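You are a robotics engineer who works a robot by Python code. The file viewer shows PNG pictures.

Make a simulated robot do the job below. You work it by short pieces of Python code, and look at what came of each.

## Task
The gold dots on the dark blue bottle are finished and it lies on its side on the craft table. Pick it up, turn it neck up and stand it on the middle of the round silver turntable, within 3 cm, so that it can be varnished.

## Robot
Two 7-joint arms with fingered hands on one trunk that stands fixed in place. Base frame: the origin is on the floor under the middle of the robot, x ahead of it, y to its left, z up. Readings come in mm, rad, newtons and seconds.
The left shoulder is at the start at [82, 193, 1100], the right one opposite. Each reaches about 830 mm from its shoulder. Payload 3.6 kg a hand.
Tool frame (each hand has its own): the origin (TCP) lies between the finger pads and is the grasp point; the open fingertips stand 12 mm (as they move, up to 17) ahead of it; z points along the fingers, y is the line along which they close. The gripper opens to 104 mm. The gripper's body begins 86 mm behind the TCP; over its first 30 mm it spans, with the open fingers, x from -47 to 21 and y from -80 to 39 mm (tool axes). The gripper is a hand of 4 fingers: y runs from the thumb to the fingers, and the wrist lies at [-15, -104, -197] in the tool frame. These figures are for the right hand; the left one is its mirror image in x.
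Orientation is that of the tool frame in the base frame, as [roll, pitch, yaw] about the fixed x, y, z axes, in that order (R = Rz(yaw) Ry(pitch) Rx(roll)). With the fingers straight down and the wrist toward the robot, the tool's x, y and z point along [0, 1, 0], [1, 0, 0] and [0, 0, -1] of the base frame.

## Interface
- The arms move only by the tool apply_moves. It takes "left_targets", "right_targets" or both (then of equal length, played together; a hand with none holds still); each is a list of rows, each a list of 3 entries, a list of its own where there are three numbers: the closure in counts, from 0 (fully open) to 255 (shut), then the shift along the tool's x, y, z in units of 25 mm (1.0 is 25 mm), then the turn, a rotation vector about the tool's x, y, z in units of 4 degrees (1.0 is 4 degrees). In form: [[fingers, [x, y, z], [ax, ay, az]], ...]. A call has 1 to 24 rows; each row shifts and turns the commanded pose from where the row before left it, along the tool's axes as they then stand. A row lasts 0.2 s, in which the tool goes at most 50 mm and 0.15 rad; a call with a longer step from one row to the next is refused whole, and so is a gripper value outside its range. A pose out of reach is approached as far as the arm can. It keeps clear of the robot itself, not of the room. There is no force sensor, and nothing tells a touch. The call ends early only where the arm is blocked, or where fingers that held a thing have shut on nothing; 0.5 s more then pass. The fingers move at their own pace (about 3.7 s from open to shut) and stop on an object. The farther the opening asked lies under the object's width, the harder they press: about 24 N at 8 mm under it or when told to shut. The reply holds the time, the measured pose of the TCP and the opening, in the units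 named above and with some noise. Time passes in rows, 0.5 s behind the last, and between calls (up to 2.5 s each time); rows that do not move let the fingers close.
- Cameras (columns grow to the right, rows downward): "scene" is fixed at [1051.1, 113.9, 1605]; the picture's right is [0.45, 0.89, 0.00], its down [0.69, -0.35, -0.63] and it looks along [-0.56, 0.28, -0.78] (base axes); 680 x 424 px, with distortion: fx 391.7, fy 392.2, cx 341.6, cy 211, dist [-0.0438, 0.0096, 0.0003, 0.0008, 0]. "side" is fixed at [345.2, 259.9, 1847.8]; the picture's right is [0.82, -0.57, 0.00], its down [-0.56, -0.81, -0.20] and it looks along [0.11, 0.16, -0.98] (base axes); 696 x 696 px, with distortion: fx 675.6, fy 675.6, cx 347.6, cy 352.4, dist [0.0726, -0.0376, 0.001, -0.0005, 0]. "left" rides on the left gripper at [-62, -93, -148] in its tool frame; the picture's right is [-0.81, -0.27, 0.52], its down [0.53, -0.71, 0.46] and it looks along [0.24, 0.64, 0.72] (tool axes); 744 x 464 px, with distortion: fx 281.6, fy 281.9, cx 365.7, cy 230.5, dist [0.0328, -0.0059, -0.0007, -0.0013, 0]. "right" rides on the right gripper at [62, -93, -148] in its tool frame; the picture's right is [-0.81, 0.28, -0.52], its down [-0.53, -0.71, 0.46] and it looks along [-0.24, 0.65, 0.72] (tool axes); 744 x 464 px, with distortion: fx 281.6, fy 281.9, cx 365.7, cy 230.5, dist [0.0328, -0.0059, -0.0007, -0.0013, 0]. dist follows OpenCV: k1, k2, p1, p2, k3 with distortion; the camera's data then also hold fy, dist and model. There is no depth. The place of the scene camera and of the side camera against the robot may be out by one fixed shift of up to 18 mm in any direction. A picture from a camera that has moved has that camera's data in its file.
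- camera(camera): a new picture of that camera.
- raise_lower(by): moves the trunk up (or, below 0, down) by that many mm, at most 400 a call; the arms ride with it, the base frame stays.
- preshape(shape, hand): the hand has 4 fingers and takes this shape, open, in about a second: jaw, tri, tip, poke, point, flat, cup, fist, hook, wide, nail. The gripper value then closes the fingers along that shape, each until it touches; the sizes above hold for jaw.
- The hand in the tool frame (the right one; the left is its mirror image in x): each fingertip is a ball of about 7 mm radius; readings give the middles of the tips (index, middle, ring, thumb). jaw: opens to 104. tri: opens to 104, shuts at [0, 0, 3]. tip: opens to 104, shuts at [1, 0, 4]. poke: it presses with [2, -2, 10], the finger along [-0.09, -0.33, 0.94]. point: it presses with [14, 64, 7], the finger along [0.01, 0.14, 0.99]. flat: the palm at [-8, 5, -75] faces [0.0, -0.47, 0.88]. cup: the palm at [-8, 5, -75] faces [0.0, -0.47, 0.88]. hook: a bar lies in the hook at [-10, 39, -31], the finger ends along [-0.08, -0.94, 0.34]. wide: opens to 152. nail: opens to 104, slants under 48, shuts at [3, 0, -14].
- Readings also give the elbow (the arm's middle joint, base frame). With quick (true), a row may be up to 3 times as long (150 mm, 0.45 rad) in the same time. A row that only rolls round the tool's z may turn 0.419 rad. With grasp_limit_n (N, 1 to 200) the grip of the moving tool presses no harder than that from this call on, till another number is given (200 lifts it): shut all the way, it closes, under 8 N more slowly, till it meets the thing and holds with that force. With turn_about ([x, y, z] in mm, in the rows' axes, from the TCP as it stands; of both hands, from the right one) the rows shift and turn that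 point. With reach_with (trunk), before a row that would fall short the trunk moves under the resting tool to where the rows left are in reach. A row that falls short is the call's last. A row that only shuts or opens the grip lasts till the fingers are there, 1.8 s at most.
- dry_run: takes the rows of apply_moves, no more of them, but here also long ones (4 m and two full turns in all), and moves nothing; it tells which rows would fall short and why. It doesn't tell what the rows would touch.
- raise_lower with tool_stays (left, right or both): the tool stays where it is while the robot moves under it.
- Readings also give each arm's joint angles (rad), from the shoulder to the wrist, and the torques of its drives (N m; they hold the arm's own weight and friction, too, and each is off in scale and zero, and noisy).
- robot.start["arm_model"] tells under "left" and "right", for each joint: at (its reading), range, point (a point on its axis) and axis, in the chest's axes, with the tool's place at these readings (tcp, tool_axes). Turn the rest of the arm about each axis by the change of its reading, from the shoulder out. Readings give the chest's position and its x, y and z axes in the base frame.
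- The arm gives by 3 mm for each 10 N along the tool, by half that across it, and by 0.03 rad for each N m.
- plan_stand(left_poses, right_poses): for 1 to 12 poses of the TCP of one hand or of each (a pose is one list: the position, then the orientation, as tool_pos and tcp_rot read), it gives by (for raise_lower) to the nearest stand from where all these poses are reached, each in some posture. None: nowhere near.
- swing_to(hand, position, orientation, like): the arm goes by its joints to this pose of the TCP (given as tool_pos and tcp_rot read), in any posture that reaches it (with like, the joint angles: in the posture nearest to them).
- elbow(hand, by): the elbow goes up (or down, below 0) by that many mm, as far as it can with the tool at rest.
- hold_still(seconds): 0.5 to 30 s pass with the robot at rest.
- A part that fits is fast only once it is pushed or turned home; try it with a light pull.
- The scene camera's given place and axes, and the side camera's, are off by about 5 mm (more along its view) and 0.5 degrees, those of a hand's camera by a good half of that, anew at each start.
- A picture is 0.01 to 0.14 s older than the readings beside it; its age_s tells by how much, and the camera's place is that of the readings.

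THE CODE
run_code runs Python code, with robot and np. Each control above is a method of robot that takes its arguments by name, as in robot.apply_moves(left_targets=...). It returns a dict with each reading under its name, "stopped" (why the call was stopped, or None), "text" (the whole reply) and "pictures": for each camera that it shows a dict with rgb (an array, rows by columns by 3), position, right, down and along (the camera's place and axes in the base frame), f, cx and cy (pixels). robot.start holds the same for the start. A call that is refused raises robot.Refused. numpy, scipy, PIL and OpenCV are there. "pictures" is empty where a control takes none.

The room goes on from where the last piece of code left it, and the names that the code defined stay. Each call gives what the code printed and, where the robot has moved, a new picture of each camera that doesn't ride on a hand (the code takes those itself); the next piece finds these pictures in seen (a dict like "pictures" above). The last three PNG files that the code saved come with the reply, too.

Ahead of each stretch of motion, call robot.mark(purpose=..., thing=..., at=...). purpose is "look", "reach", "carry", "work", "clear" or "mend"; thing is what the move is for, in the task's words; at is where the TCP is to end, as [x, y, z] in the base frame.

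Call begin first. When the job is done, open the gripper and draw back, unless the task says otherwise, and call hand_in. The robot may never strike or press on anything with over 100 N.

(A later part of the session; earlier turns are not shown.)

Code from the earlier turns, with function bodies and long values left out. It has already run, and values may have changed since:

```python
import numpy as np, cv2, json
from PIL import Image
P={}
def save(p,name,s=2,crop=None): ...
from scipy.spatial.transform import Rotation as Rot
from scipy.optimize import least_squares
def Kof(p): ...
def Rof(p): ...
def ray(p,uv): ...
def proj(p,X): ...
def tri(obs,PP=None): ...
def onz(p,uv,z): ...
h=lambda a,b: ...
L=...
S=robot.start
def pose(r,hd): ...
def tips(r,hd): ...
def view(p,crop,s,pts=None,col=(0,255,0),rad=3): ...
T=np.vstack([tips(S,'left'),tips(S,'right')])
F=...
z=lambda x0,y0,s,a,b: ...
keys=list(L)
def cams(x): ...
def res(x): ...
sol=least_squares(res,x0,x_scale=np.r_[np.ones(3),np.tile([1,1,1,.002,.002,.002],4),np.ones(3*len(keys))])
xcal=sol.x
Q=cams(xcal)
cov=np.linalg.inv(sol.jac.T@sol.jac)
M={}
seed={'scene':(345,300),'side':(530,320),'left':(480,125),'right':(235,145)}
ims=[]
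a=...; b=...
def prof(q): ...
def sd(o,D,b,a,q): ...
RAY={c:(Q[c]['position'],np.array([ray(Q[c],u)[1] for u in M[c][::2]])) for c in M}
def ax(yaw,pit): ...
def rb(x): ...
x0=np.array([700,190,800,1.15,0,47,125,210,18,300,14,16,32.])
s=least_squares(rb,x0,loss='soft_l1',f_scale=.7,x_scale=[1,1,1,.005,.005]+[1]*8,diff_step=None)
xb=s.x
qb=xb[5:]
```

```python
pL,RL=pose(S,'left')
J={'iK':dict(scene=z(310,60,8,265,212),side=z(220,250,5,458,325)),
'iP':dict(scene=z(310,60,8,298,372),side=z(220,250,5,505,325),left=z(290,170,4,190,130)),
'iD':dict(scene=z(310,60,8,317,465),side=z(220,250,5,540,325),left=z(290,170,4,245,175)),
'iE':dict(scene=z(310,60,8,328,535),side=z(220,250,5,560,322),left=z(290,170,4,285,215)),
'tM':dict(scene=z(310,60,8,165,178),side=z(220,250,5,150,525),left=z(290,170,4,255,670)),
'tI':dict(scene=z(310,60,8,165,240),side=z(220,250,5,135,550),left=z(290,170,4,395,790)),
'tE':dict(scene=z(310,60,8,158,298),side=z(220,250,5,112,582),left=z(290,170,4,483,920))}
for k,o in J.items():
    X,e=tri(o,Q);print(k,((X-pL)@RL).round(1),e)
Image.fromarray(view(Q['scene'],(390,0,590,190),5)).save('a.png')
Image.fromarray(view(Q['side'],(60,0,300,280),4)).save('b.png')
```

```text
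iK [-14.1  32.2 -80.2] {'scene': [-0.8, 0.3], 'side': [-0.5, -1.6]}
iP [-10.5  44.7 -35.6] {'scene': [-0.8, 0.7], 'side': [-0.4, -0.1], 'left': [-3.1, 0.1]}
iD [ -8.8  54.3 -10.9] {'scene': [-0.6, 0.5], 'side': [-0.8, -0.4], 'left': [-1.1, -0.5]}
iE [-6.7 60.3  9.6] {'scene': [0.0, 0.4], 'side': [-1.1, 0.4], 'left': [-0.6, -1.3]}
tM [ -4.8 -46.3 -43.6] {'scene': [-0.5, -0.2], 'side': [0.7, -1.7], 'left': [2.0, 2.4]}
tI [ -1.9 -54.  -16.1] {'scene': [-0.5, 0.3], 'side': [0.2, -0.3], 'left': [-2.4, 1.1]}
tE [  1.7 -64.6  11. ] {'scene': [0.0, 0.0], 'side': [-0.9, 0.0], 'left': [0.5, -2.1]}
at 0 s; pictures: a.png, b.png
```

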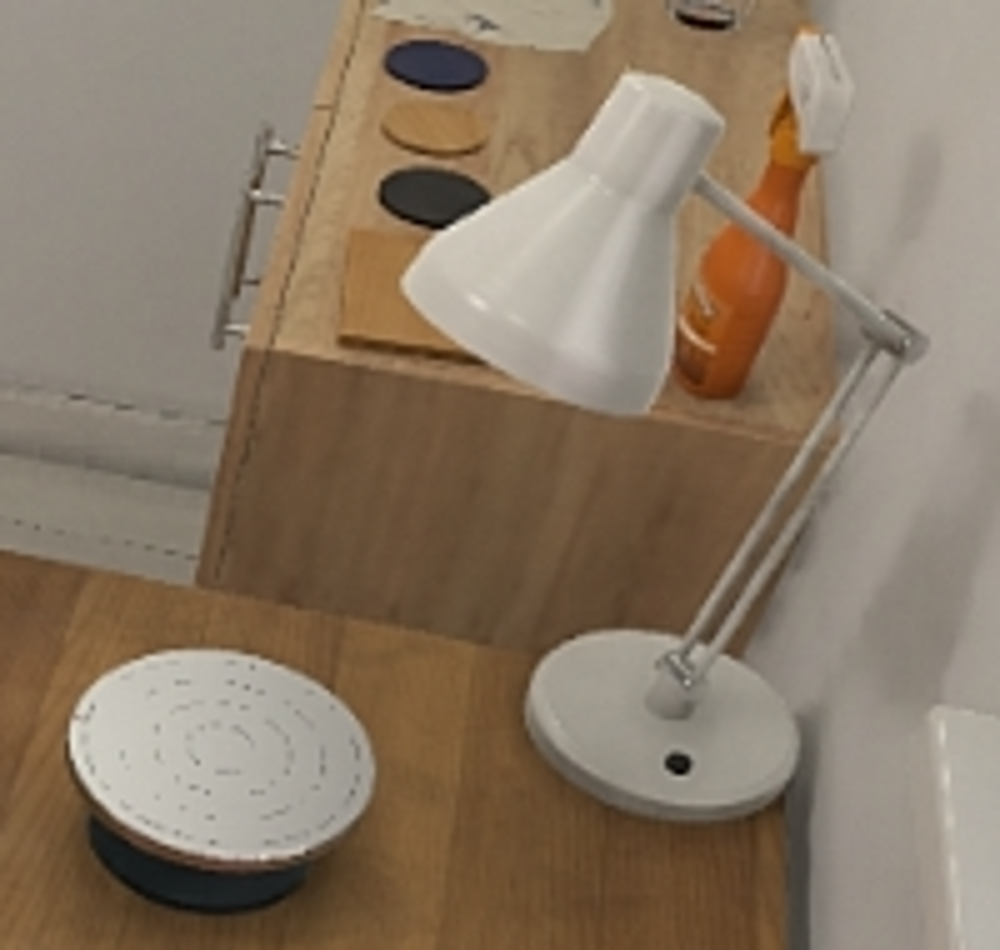

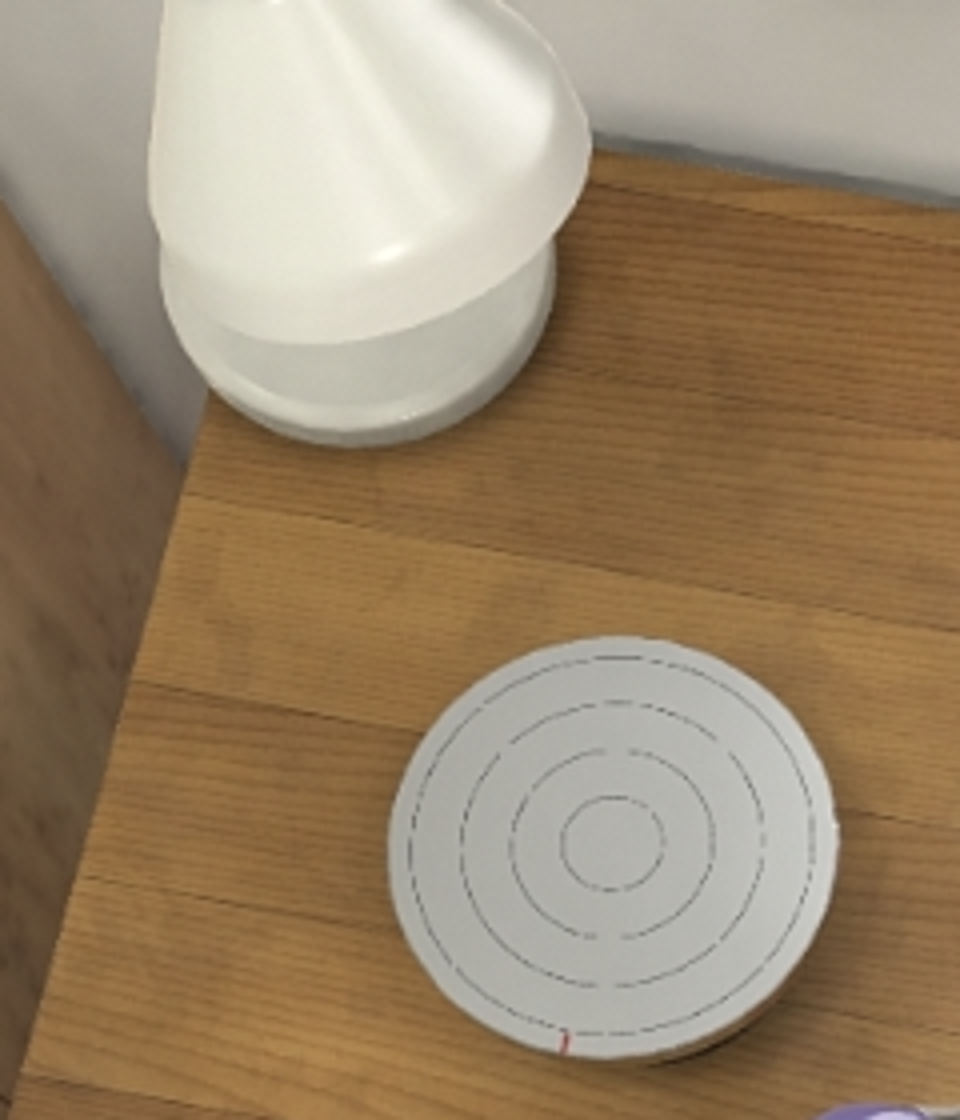

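```python
rs=[('scene',z(390,0,5,*u)) for u in [(402,287),(415,312),(450,342),(500,372),(550,396),(600,410),(650,412)]]+[('side',z(60,0,4,*u)) for u in [(160,238),(180,285),(220,325),(300,345),(380,335),(450,310),(520,268),(560,225),(590,160)]]
def circ(x,n=720):
    a=ax(x[3],x[4]);u=np.cross(a,[0,0,1]);u/=np.linalg.norm(u);v=np.cross(a,u);t=np.linspace(0,2*np.pi,n)
    return x[:3]+x[5]*(np.outer(np.cos(t),u)+np.outer(np.sin(t),v))
def segd(U,p):
    a=U[:-1];d=U[1:]-a;t=np.clip(((p-a)*d).sum(1)/(d*d).sum(1),0,1);return np.linalg.norm(a+d*t[:,None]-p,axis=1).min()
def rc(x):
    C=circ(x,200);U={c:proj(Q[c],C) for c in('scene','side')}
    return [segd(U[c],np.array(u)) for c,u in rs]
best=None
for yw in (.8,1.3,1.8):
  for pt in (.7,1.1):
    s=least_squares(rc,[466,848,1090,yw,pt,70],x_scale=[1,1,1,.01,.01,1])
    if best is None or s.cost<best.cost: best=s
xl=best.x;print(xl.round(2),best.cost)
RIM=circ(xl,25);TT=np.array([424.5,750,817.5])
for p in RIM: print(p.round(),np.linalg.norm((p-TT)[:2]).round())
```

```text
[ 464.51  850.94 1079.21    1.48    1.27   69.31] 0.9306825420004636
[ 534.  845. 1079.] 145.0
[ 533.  862. 1074.] 156.0
[ 527.  879. 1069.] 165.0
[ 517.  893. 1064.] 171.0
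[ 504.  905. 1061.] 174.0
[ 488.  913. 1059.] 175.0
[ 470.  917. 1058.] 173.0
[ 452.  916. 1059.] 168.0
[ 435.  911. 1061.] 161.0
[ 420.  902. 1064.] 152.0
[ 408.  889. 1069.] 140.0
[ 399.  874. 1074.] 126.0
[ 395.  857. 1079.] 111.0
[ 396.  840. 1085.] 94.0
[ 402.  823. 1090.] 77.0
[ 412.  809. 1094.] 60.0
[ 425.  797. 1097.] 47.0
[ 441.  789. 1099.] 42.0
[ 459.  785. 1100.] 49.0
[ 477.  786. 1099.] 63.0
[ 494.  791. 1097.] 81.0
[ 509.  800. 1094.] 98.0
[ 521.  813. 1090.] 116.0
[ 530.  828. 1085.] 131.0
[ 534.  845. 1079.] 145.0
at 0 s; pictures: none, as the robot has not moved
```

```python
from scipy.spatial.transform import Slerp
AM=S['arm_model']['left']
def fk(q,st=S):
    Rr=np.eye(3);t=np.zeros(3);pts=[]
    for i in range(7):
        p=np.array(AM['point'][i]);a=np.array(AM['axis'][i]);a/=np.linalg.norm(a)
        pts.append(Rr@p+t)
        Ri=Rot.from_rotvec(a*(q[i]-AM['at'][i])).as_matrix()
        t=Rr@(p-Ri@p)+t;Rr=Rr@Ri
    C=np.array(st['chest axes']).T;c=np.array(st['chest position'])
    return C@(Rr@np.array(AM['tcp'])+t)+c,C@Rr@np.array(AM['tool_axes']).T,np.array(pts)@C.T+c
lo,hi=np.array(AM['range']).T
def ik(p,R,q0,st=S):
    def f(q):
        a,b,_=fk(q,st);return np.r_[a-p,300*Rot.from_matrix(b@R.T).as_rotvec(),3*(q-q0)]
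    s=least_squares(f,np.clip(q0,lo+.03,hi-.03),bounds=(lo+.02,hi-.02));return s.x,np.linalg.norm(s.fun[:6])
print(fk(np.array(S['left_joint angles'])))
def rows_for(p,R,way):
    rows=[]
    for g,p2,R2 in way:
        rows.append([int(round(g)),(R.T@(p2-p)/25).tolist(),(np.degrees(Rot.from_matrix(R.T@R2).as_rotvec())/4).tolist()]);p,R=p2,R2
    return rows
def slerp(R1,R2,t): return R1@Rot.from_rotvec(t*Rot.from_matrix(R1.T@R2).as_rotvec()).as_matrix()
A=ax(xb[3],0);UP=np.array([0,0,1.]);B0=np.array([xb[0],xb[1],800.])
Rg=np.array([A,np.cross(-UP,A),-UP]).T
ss,rr=prof(qb);sg=np.linspace(0,qb[4],600);rg=np.interp(sg,ss,rr)
print('com solid',(sg*rg**2).sum()/(rg**2).sum(),'shell',(sg*rg).sum()/(rg.sum()),'shell+bottom',(sg*2*rg*.488).sum()/((2*rg*.488).sum()+45**2))
pg=B0+A*90-UP*15
def Rplace(phi):
    zt=ax(np.radians(phi),0);return np.array([UP,np.cross(zt,UP),zt]).T
q=np.array(S['left_joint angles'])
for t in np.linspace(0,1,6):
    q,e=ik(pL+(pg-pL)*t,slerp(RL,Rg,t),q)
print('grasp',pg.round(),q.round(2),round(e,1),fk(q)[2][[3,5,6]].round().tolist());qg=q
for phi in (60,75,90,105,120):
    pp=TT+UP*90-Rplace(phi)[:,2]*-15
    q=qg
    for t in np.linspace(0,1,7):
        q,e=ik(pg+UP*100+(pp-pg-UP*100)*t,slerp(Rg,Rplace(phi),t),q)
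    print(phi,q.round(2),round(e,1),fk(q)[2][[3,5,6]].round().tolist())
    way=[(0,pg+UP*110,Rg),(0,pg,Rg),(0,pg+UP*110,Rg),(0,pp+np.array([70,-170,30]),Rplace(phi)),(0,pp+UP*15,Rplace(phi)),(0,pp,Rplace(phi)),(0,pp-110*Rplace(phi)[:,2],Rplace(phi))]
    print(robot.dry_run(left_targets=rows_for(pL,RL,way))['text'])
```

```text
(array([ 394.98540424,  456.13954588, 1047.70009347]), array([[-3.47861523e-04,  1.00002952e+00, -1.65589944e-03],
       [ 9.99999996e-01,  3.32656306e-04,  4.11450508e-04],
       [ 3.58020500e-04, -1.65574385e-03, -1.00002938e+00]]), array([[  81.49216   ,  124.406     , 1101.112     ],
       [  81.46496   ,  192.406     , 1101.112     ],
       [  79.23349845,  282.30817104, 1075.09039277],
       [  94.56269228,  498.21730907, 1034.11100703],
       [ 162.5425792 ,  508.69757594, 1101.93868956],
       [ 290.84650051,  471.05499184, 1245.05404239],
       [ 323.84313979,  471.07413474, 1201.13892772]]))
com solid 91.75683789324731 shell 112.27537532807214 shell+bottom 101.57429928668593
grasp [730. 271. 785.] [-1.13  2.55  1.35  0.79  1.85 -0.65 -0.24] 5.3 [[352.0, 344.0, 1059.0], [631.0, 320.0, 983.0], [662.0, 309.0, 939.0]]
60 [ 0.07  0.96  0.71  1.31 -0.38  0.21 -0.16] 0.1 [[22.0, 459.0, 947.0], [243.0, 644.0, 923.0], [294.0, 666.0, 923.0]]
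every row is in reach
left fingertips at the last pose, as now bent (base frame): [[429.0, 641.0, 901.0], [430.0, 641.0, 918.0], [429.0, 637.0, 935.0], [327.0, 699.0, 907.0]]
75 [-0.85  1.4   0.85  1.46 -0.9  -0.67  1.05] 0.1 [[52.0, 503.0, 1077.0], [277.0, 601.0, 923.0], [320.0, 635.0, 923.0]]
every row is in reach
left fingertips at the last pose, as now bent (base frame): [[457.0, 646.0, 901.0], [458.0, 646.0, 918.0], [458.0, 642.0, 935.0], [343.0, 675.0, 907.0]]
90 [-0.92  1.51  0.9   1.5  -0.47 -0.94  0.77] 0.0 [[88.0, 505.0, 1083.0], [320.0, 568.0, 923.0], [353.0, 612.0, 923.0]]
every row is in reach
left fingertips at the last pose, as now bent (base frame): [[482.0, 657.0, 901.0], [483.0, 658.0, 918.0], [484.0, 654.0, 935.0], [365.0, 656.0, 907.0]]
105 [-0.88  1.68  0.82  1.43 -0.16 -1.2   0.68] 0.0 [[138.0, 500.0, 1088.0], [371.0, 547.0, 923.0], [391.0, 598.0, 923.0]]
every row is in reach
left fingertips at the last pose, as now bent (base frame): [[504.0, 676.0, 901.0], [505.0, 677.0, 918.0], [507.0, 673.0, 935.0], [392.0, 644.0, 907.0]]
120 [-0.86  1.9   0.69  1.25  0.17 -1.37  0.69] 0.0 [[201.0, 482.0, 1096.0], [425.0, 540.0, 923.0], [432.0, 595.0, 923.0]]
every row is in reach
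left fingertips at the last pose, as now bent (base frame): [[521.0, 699.0, 901.0], [521.0, 700.0, 918.0], [524.0, 697.0, 935.0], [420.0, 639.0, 907.0]]
at 0 s; pictures: scene, side
```

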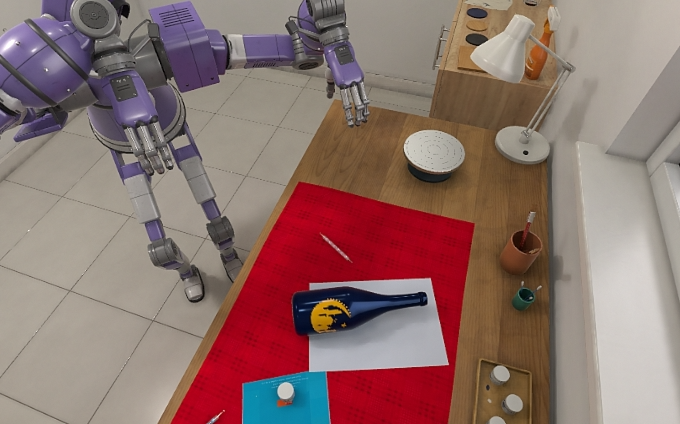

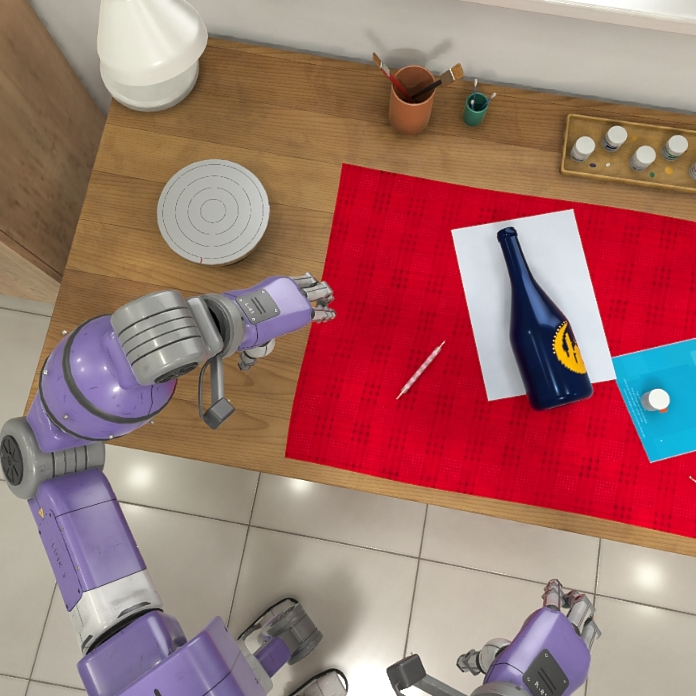

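```python
def ease(n,ramp=3):
    v=np.minimum(np.minimum(np.arange(1,n+1),np.arange(n,0,-1)),ramp+.0);return np.cumsum(v)/v.sum()
def bez(C,t):
    C=[np.array(c,float) for c in C]
    while len(C)>1: C=[a+(b-a)*t for a,b in zip(C,C[1:])]
    return C[0]
def bezarc(C,ts):
    u=np.linspace(0,1,200);X=np.array([bez(C,t) for t in u]);l=np.r_[0,np.cumsum(np.linalg.norm(np.diff(X,axis=0),axis=1))]
    return [bez(C,np.interp(t*l[-1],l,u)) for t in ts]
cmd=[pL.copy(),RL.copy()]
def go(way,**k):
    global last
    last=robot.apply_moves(left_targets=rows_for(cmd[0],cmd[1],way),**k)
    if last['stopped']: cmd[0],cmd[1]=pose(last,'left')
    else: cmd[0],cmd[1]=way[-1][1].copy(),way[-1][2].copy()
    p,R=pose(last,'left')
    print('stopped',last['stopped'],'t',last['time'],'pos',p,'err',(p-way[-1][1]).round(1),np.degrees(Rot.from_matrix(R@way[-1][2].T).as_rotvec()).round(2))
    for n in ['left_finger_gap','left_fingertips','left_joint angles','left_joint torques','left_elbow','chest position']: print(' ',n,last.get(n))
    return last
# hand camera correction, kept in the tool frame
dpos=RL.T@(Q['left']['position']-P['left']['position']);dR=Rof(P['left']).T@Rof(Q['left'])
def shot(c):
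    r=robot.camera(camera=c);p=dict(r['pictures'][c])
    if c=='left':
        R=Rof(p);Rt=R@Rof(P['left']).T@RL
        p['position']=np.array(p['position'])+Rt@dpos;p['right'],p['down'],p['along']=(R@dR).T
    elif c=='right':
        p['position']=np.array(p['position'])+Q[c]['position']-P[c]['position'];p['right'],p['down'],p['along']=(Rof(p)@Rof(P[c]).T@Rof(Q[c])).T
    else:
        for k in('position','right','down','along'): p[k]=Q[c][k]
    return p
def outline(p,b,a,n=40):
    ss,rr=prof(qb);o=np.array(p['position']);pts=[]
    w=o-b;u=w-(w@a)*a;dist=np.linalg.norm(u);u/=dist;v=np.cross(a,u)
    for s in np.linspace(3,qb[4]-2,n):
        r=np.interp(s,ss,rr);dr=(np.interp(s+1,ss,rr)-np.interp(s-1,ss,rr))/2
        c=(r+dr*(w@a-s))/dist
        if abs(c)<1:
            for sg_ in(1,-1): pts.append(b+a*s+r*(c*u+sg_*np.sqrt(1-c*c)*v))
    for t in np.linspace(0,6.28,30): pts.append(b+a*3+rr[1]*(np.cos(t)*u+np.sin(t)*v))
    for t in np.linspace(0,6.28,12): pts.append(b+a*qb[4]+rr[-1]*(np.cos(t)*u+np.sin(t)*v))
    return np.array(pts)
pg=B0+A*88-UP*18
pre=np.r_[pg[:2],885.]
ts=ease(12)
way=[(25,p,slerp(RL,Rg,t)) for p,t in zip(bezarc([pL,pre+np.array([-20,10,110]),pre],ts),ts)]
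print(robot.dry_run(left_targets=rows_for(pL,RL,way+[(25,pg,Rg)]))['text'])
robot.mark(purpose='reach',thing='dark blue bottle',at=pg.round().tolist())
r=robot.preshape(shape='wide',hand='left');print(r['left_finger_gap'],r['left_fingertips'])
go(way)
V={c:shot(c) for c in P}
Image.fromarray(view(V['left'],(0,0,744,464),2,outline(V['left'],B0,A),rad=2)).save('a.png')
```

```text
every row is in reach
left fingertips at the last pose, as now bent (base frame): [[782.0, 243.0, 779.0], [788.0, 259.0, 778.0], [795.0, 274.0, 782.0], [673.0, 288.0, 780.0]]
149.4 [[-5.7, 82.7, -14.0], [10.5, 80.1, -11.2], [28.0, 78.8, -13.1], [-0.2, -83.1, -15.5]]
stopped None t 3.8 pos [729.3 266.1 886. ] err [-0.1 -2.7  1. ] [-0.09  0.25  0.02]
  left_finger_gap 138.9
  left_fingertips [[-5.3, 75.3, -7.6], [11.6, 76.1, -6.7], [27.3, 76.4, -9.7], [0.5, -76.2, -7.8]]
  left_joint angles [-0.791, 2.566, 0.963, 0.873, 2.187, -0.695, -0.244]
  left_joint torques [20.8, 0.09, 4.39, -2.24, 0.21, 0.77, 0.1]
  left_elbow [353.4, 339.9, 1141.9]
  chest position [64.9, -1.1, 1109.8]
at 4 s; pictures: scene, side, a.png
```

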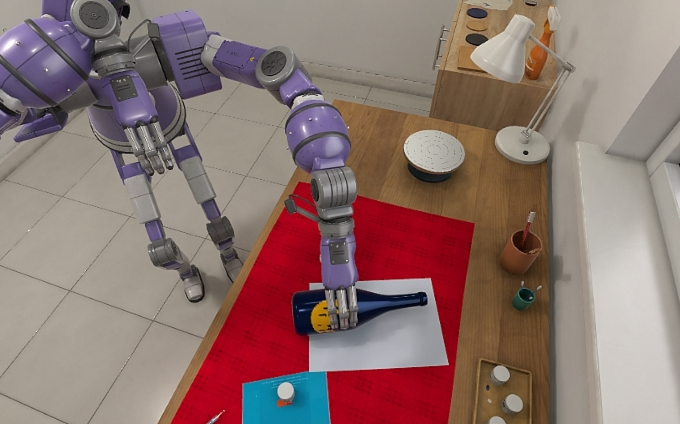

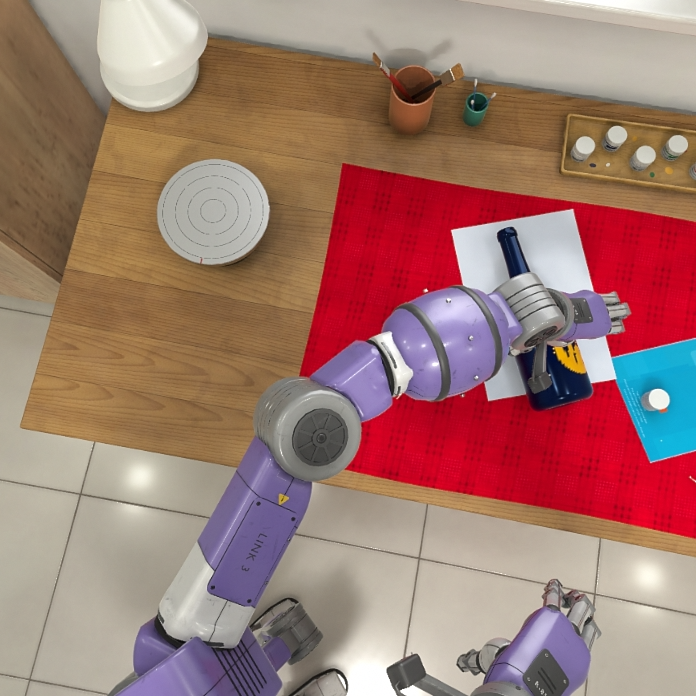

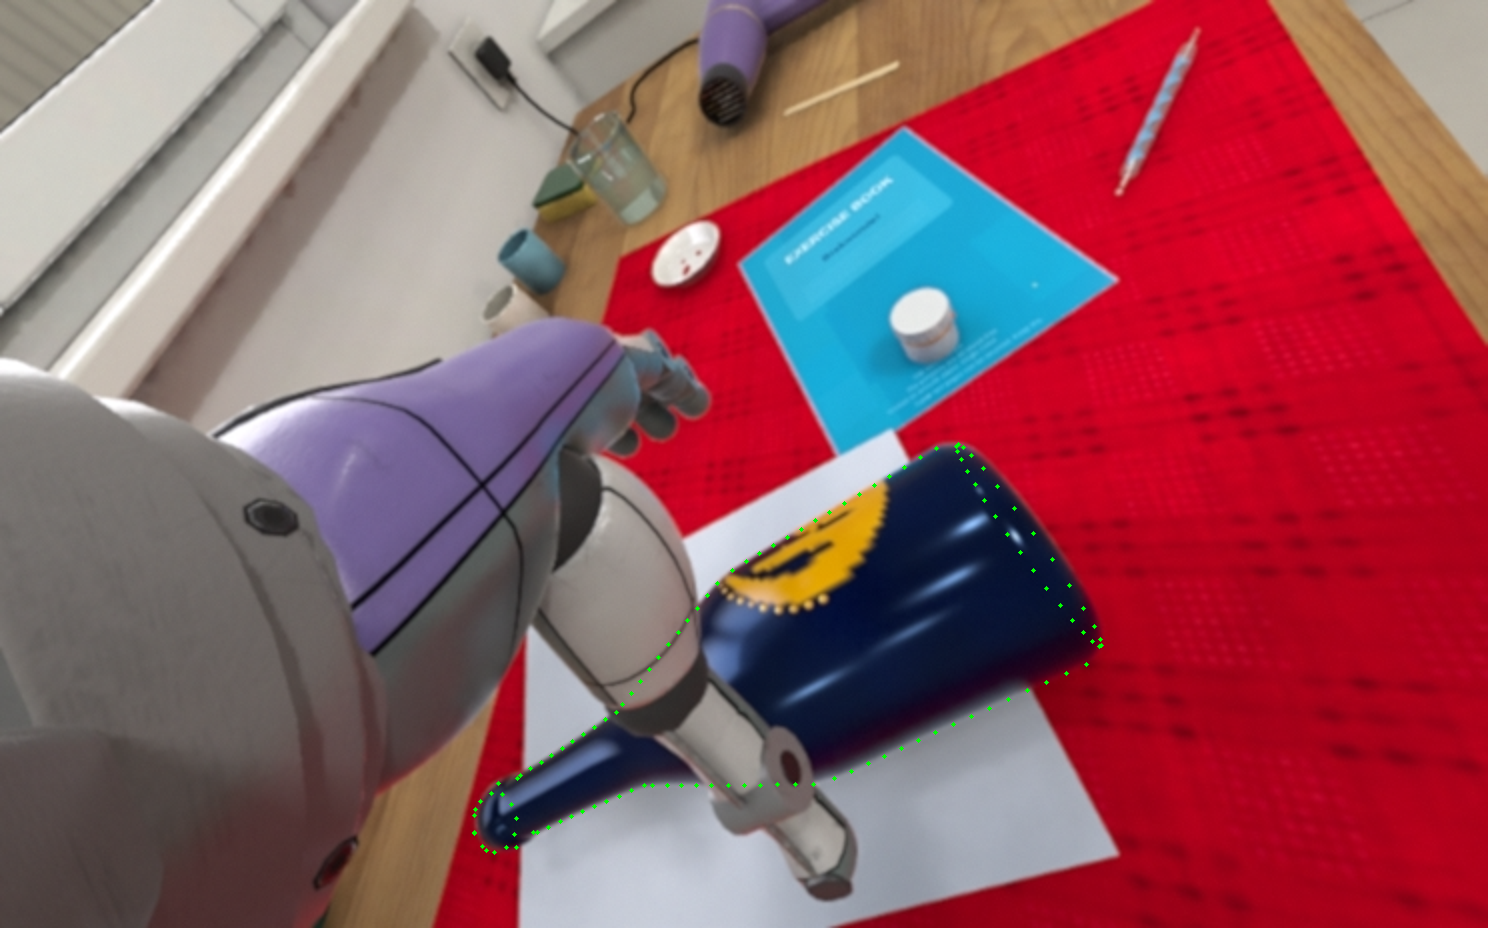

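```python
def inplane(p,st,uv,x):
    o,d=ray(p,uv);pt,Rt=pose(st,'left');o=(o-pt)@Rt;d=d@Rt;t=(x-o[0])/d[0];return (o+d*t).round(1),round(t)
for n,uv,x in [('base',(545,505),-11),('bulge',(645,570),-8),('ring',(705,675),-5),('ip',(780,735),-2),('end',(820,795),1)]:
    print('jaw',n,inplane(Q['left'],S,h(*uv),x))
for n,uv,x in [('base',(550,505),-11),('bulge',(620,595),-8),('ring',(662,700),-5),('ip',(765,790),-2),('end',(828,880),1)]:
    print('wide',n,inplane(V['left'],last,h(*uv),x))
Tn=tips(last,'left')
Image.fromarray(view(V['right'],(60,0,320,220),4,Tn)).save('a.png')
Image.fromarray(view(V['side'],(490,230,660,420),5,Tn)).save('b.png')
```

```text
jaw base (array([-11. , -28.7, -94.6]), 98)
jaw bulge (array([ -8. , -28.6, -65. ]), 118)
jaw ring (array([ -5. , -45.9, -46.1]), 126)
jaw ip (array([ -2. , -53.2, -11.8]), 155)
jaw end (array([  1. , -64.8,   7.8]), 171)
wide base (array([-11. , -29.9, -94.6]), 95)
wide bulge (array([ -8. , -38.9, -76.2]), 103)
wide ring (array([ -5. , -54.4, -65.1]), 107)
wide ip (array([ -2. , -66.3, -30.3]), 134)
wide end (array([  1. , -81.9,  -6.7]), 155)
at 4 s; pictures: a.png, b.png
```

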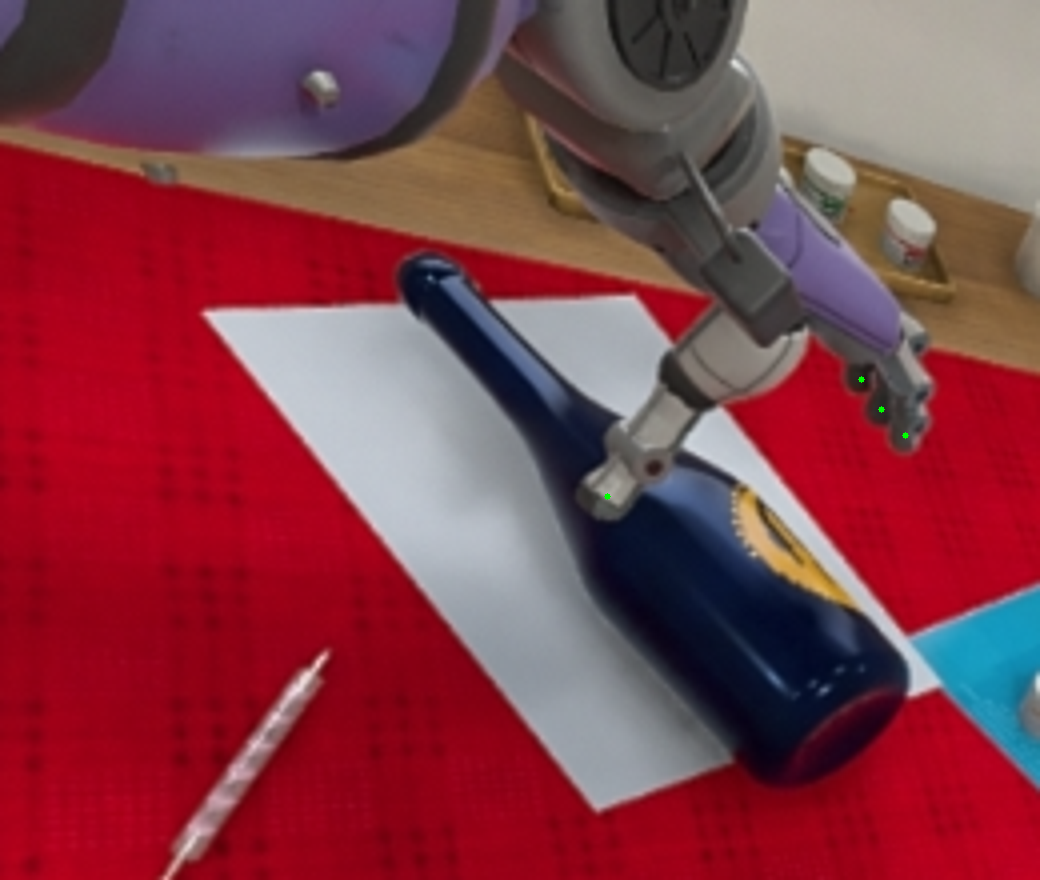

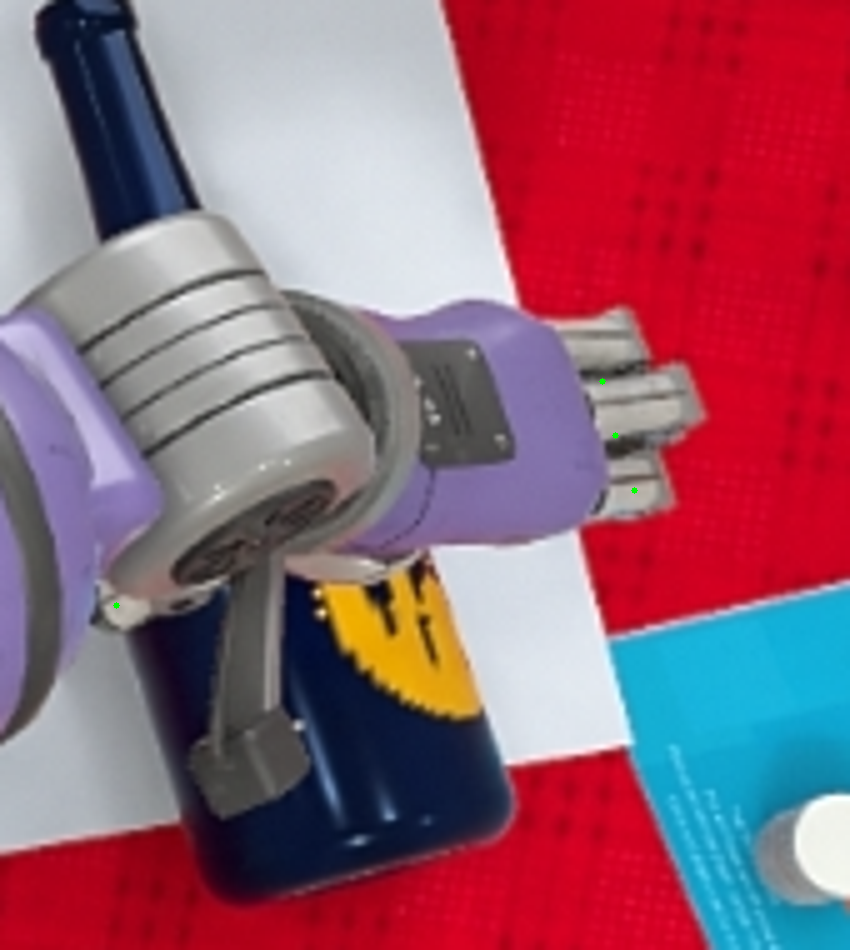

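```python
pg=B0+A*89-UP*13
robot.mark(purpose='reach',thing='dark blue bottle',at=pg.round().tolist())
ts=ease(6,2)
way=[(25+15*t,cmd[0]+(pg-cmd[0])*t,Rg) for t in ts]
go(way)
p_,R_=pose(last,'left')
off=(B0+A*89-p_)@R_;print('bottle in tool',off)
if not last['stopped'] and abs(off[1])<3 and abs(off[2]+13)<4:
    go([(255,pg,Rg)])
V={c:shot(c) for c in P}
Image.fromarray(view(V['left'],(0,0,744,464),2,outline(V['left'],B0,A),rad=2)).save('a.png')
Image.fromarray(view(V['right'],(100,20,340,220),4,outline(V['right'],B0,A),rad=1)).save('b.png')
Image.fromarray(view(V['scene'],(270,240,450,370),6,outline(V['scene'],B0,A),rad=1)).save('c.png')
```

```text
stopped None t 5.6 pos [726.5 268.7 786.8] err [-3.2 -1.1 -0.2] [-0.02  0.11  0.08]
  left_finger_gap 127.2
  left_fingertips [[-5.7, 69.8, -3.4], [11.0, 71.0, -2.4], [26.5, 72.4, -7.1], [-0.5, -70.2, -4.6]]
  left_joint angles [-1.164, 2.56, 1.45, 0.761, 1.782, -0.696, -0.244]
  left_joint torques [20.97, -1.89, 4.36, 0.78, 0.32, 0.79, 0.13]
  left_elbow [355.5, 341.3, 1052.8]
  chest position [65.3, -0.1, 1112.4]
bottle in tool [  2.06901542   2.66323608 -13.20633398]
stopped None t 8.1 pos [727.7 268.  788.2] err [-2.  -1.8  1.2] [-0.12  0.01  0.13]
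  left_finger_gap 111.1
  left_fingertips [[-5.9, 53.4, 4.3], [10.6, 47.5, 3.8], [27.5, 49.6, 1.3], [-1.8, -59.7, -0.3]]
  left_joint angles [-1.162, 2.562, 1.452, 0.757, 1.785, -0.698, -0.25]
  left_joint torques [18.77, -2.04, 3.93, -0.08, 0.25, 0.18, -0.01]
  left_elbow [357.2, 339.3, 1051.4]
  chest position [65.1, -0.2, 1112.4]
at 8 s; pictures: scene, side, a.png, b.png, c.png
```

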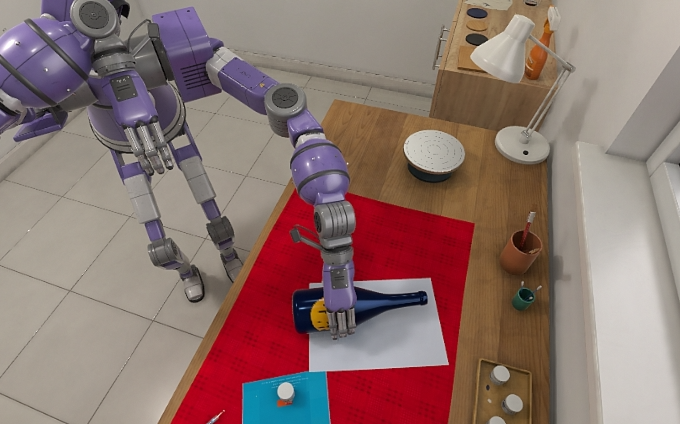

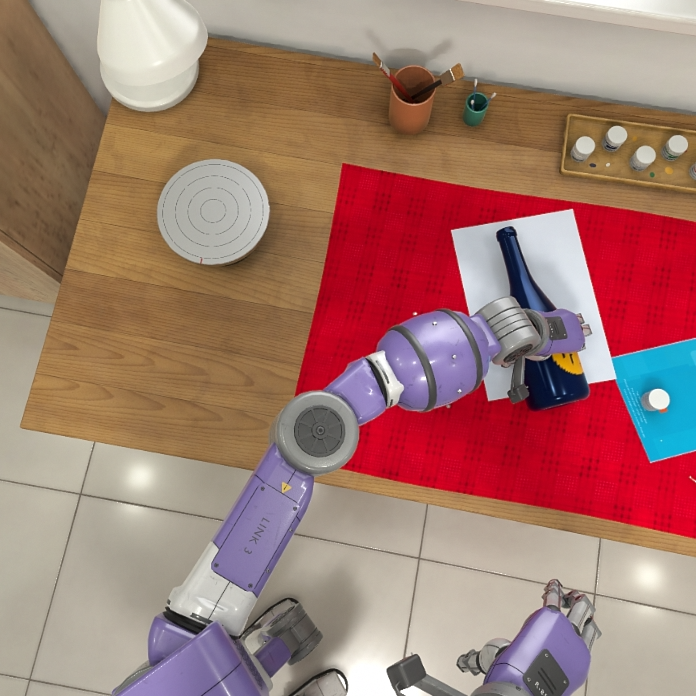

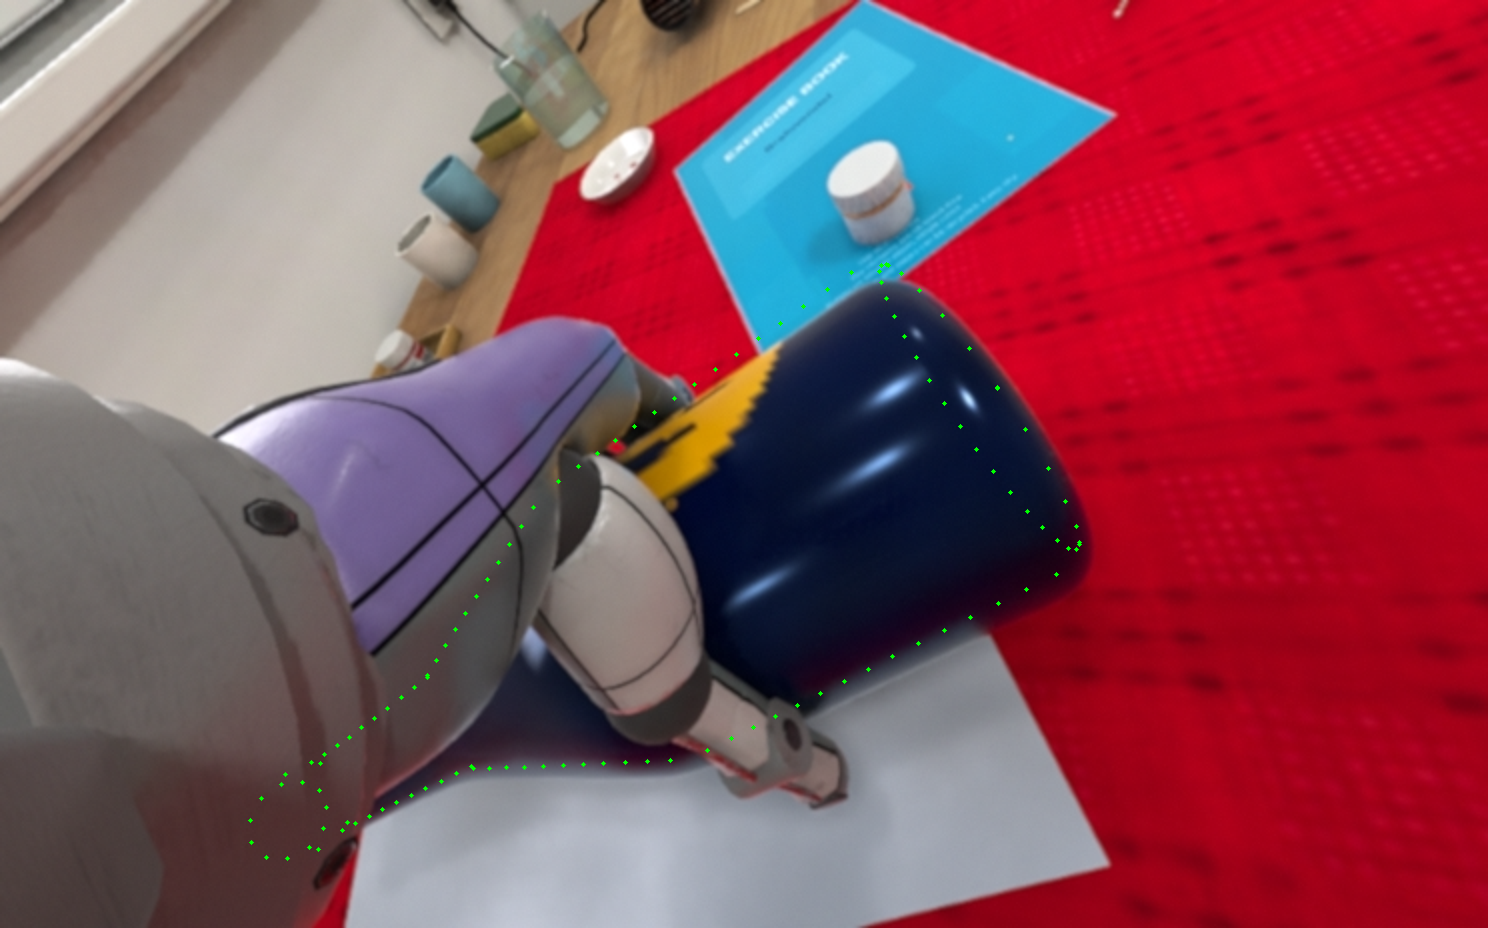

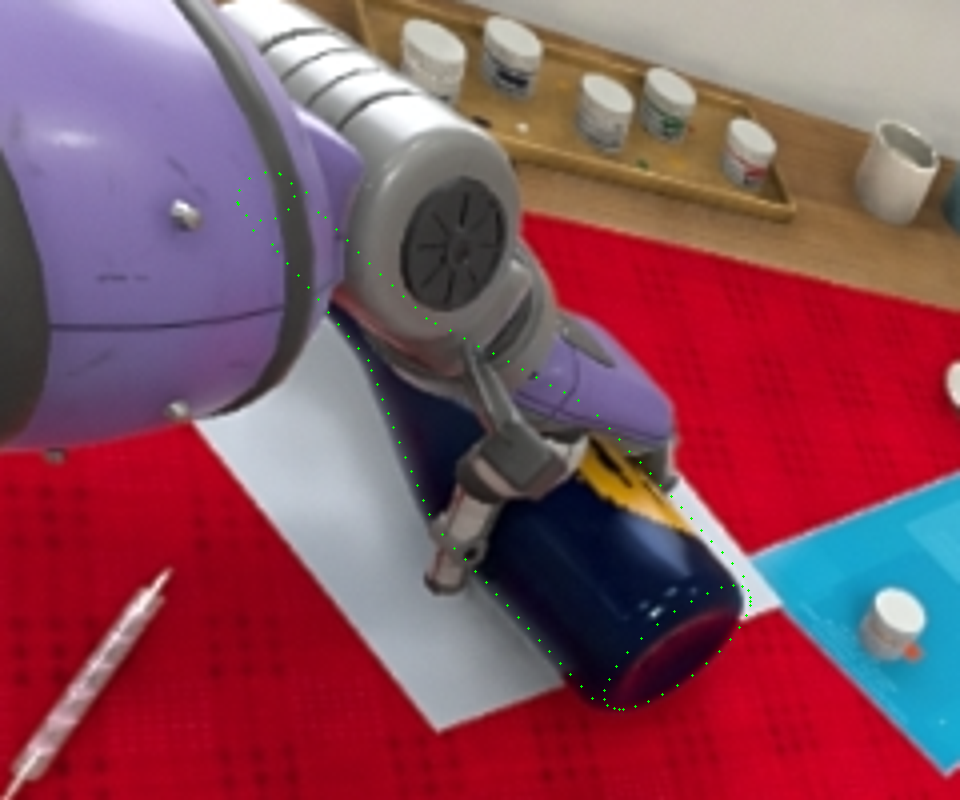

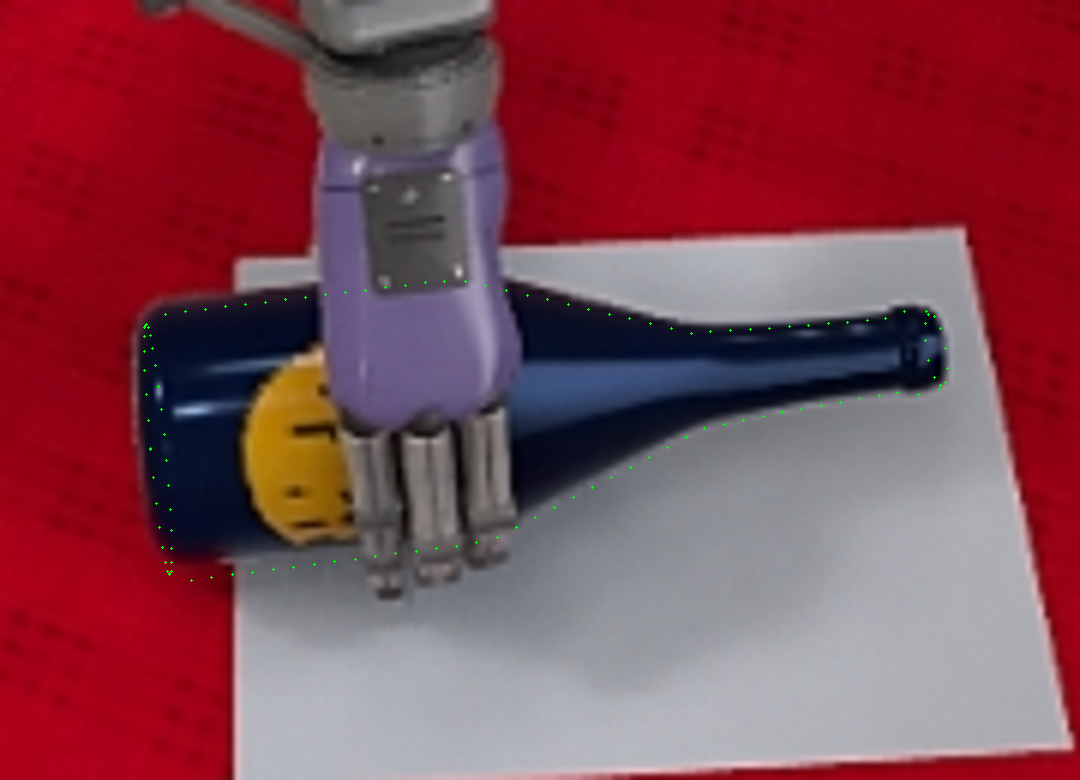

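```python
robot.mark(purpose='carry',thing='dark blue bottle',at=[426,760,906])
go([(255,pg+UP*dz,Rg) for dz in (2,7,15,25,33,38)])
V={c:shot(c) for c in P}
b=B0+UP*38-Rg[:,1]*4
Image.fromarray(view(V['left'],(0,0,744,464),2,outline(V['left'],b,A),rad=2)).save('a.png')
Image.fromarray(view(V['right'],(100,20,340,220),4,outline(V['right'],b,A),rad=1)).save('b.png')
Image.fromarray(view(V['scene'],(270,240,450,370),6,outline(V['scene'],b,A),rad=1)).save('c.png')
```

```text
stopped None t 9.7 pos [729.9 269.6 824.3] err [ 0.2 -0.2 -0.7] [0.05 0.14 0.02]
  left_finger_gap 86.3
  left_fingertips [[-7.0, 54.1, 3.9], [11.7, 46.8, 6.2], [27.1, 48.0, 1.2], [0.4, -56.9, 0.4]]
  left_joint angles [-1.061, 2.536, 1.367, 0.815, 1.826, -0.728, -0.209]
  left_joint torques [24.53, -1.11, 6.49, -0.63, 0.41, 1.21, 0.15]
  left_elbow [355.8, 346.0, 1076.3]
  chest position [66.7, 0.9, 1110.7]
at 10 s; pictures: scene, side, a.png, b.png, c.png
```

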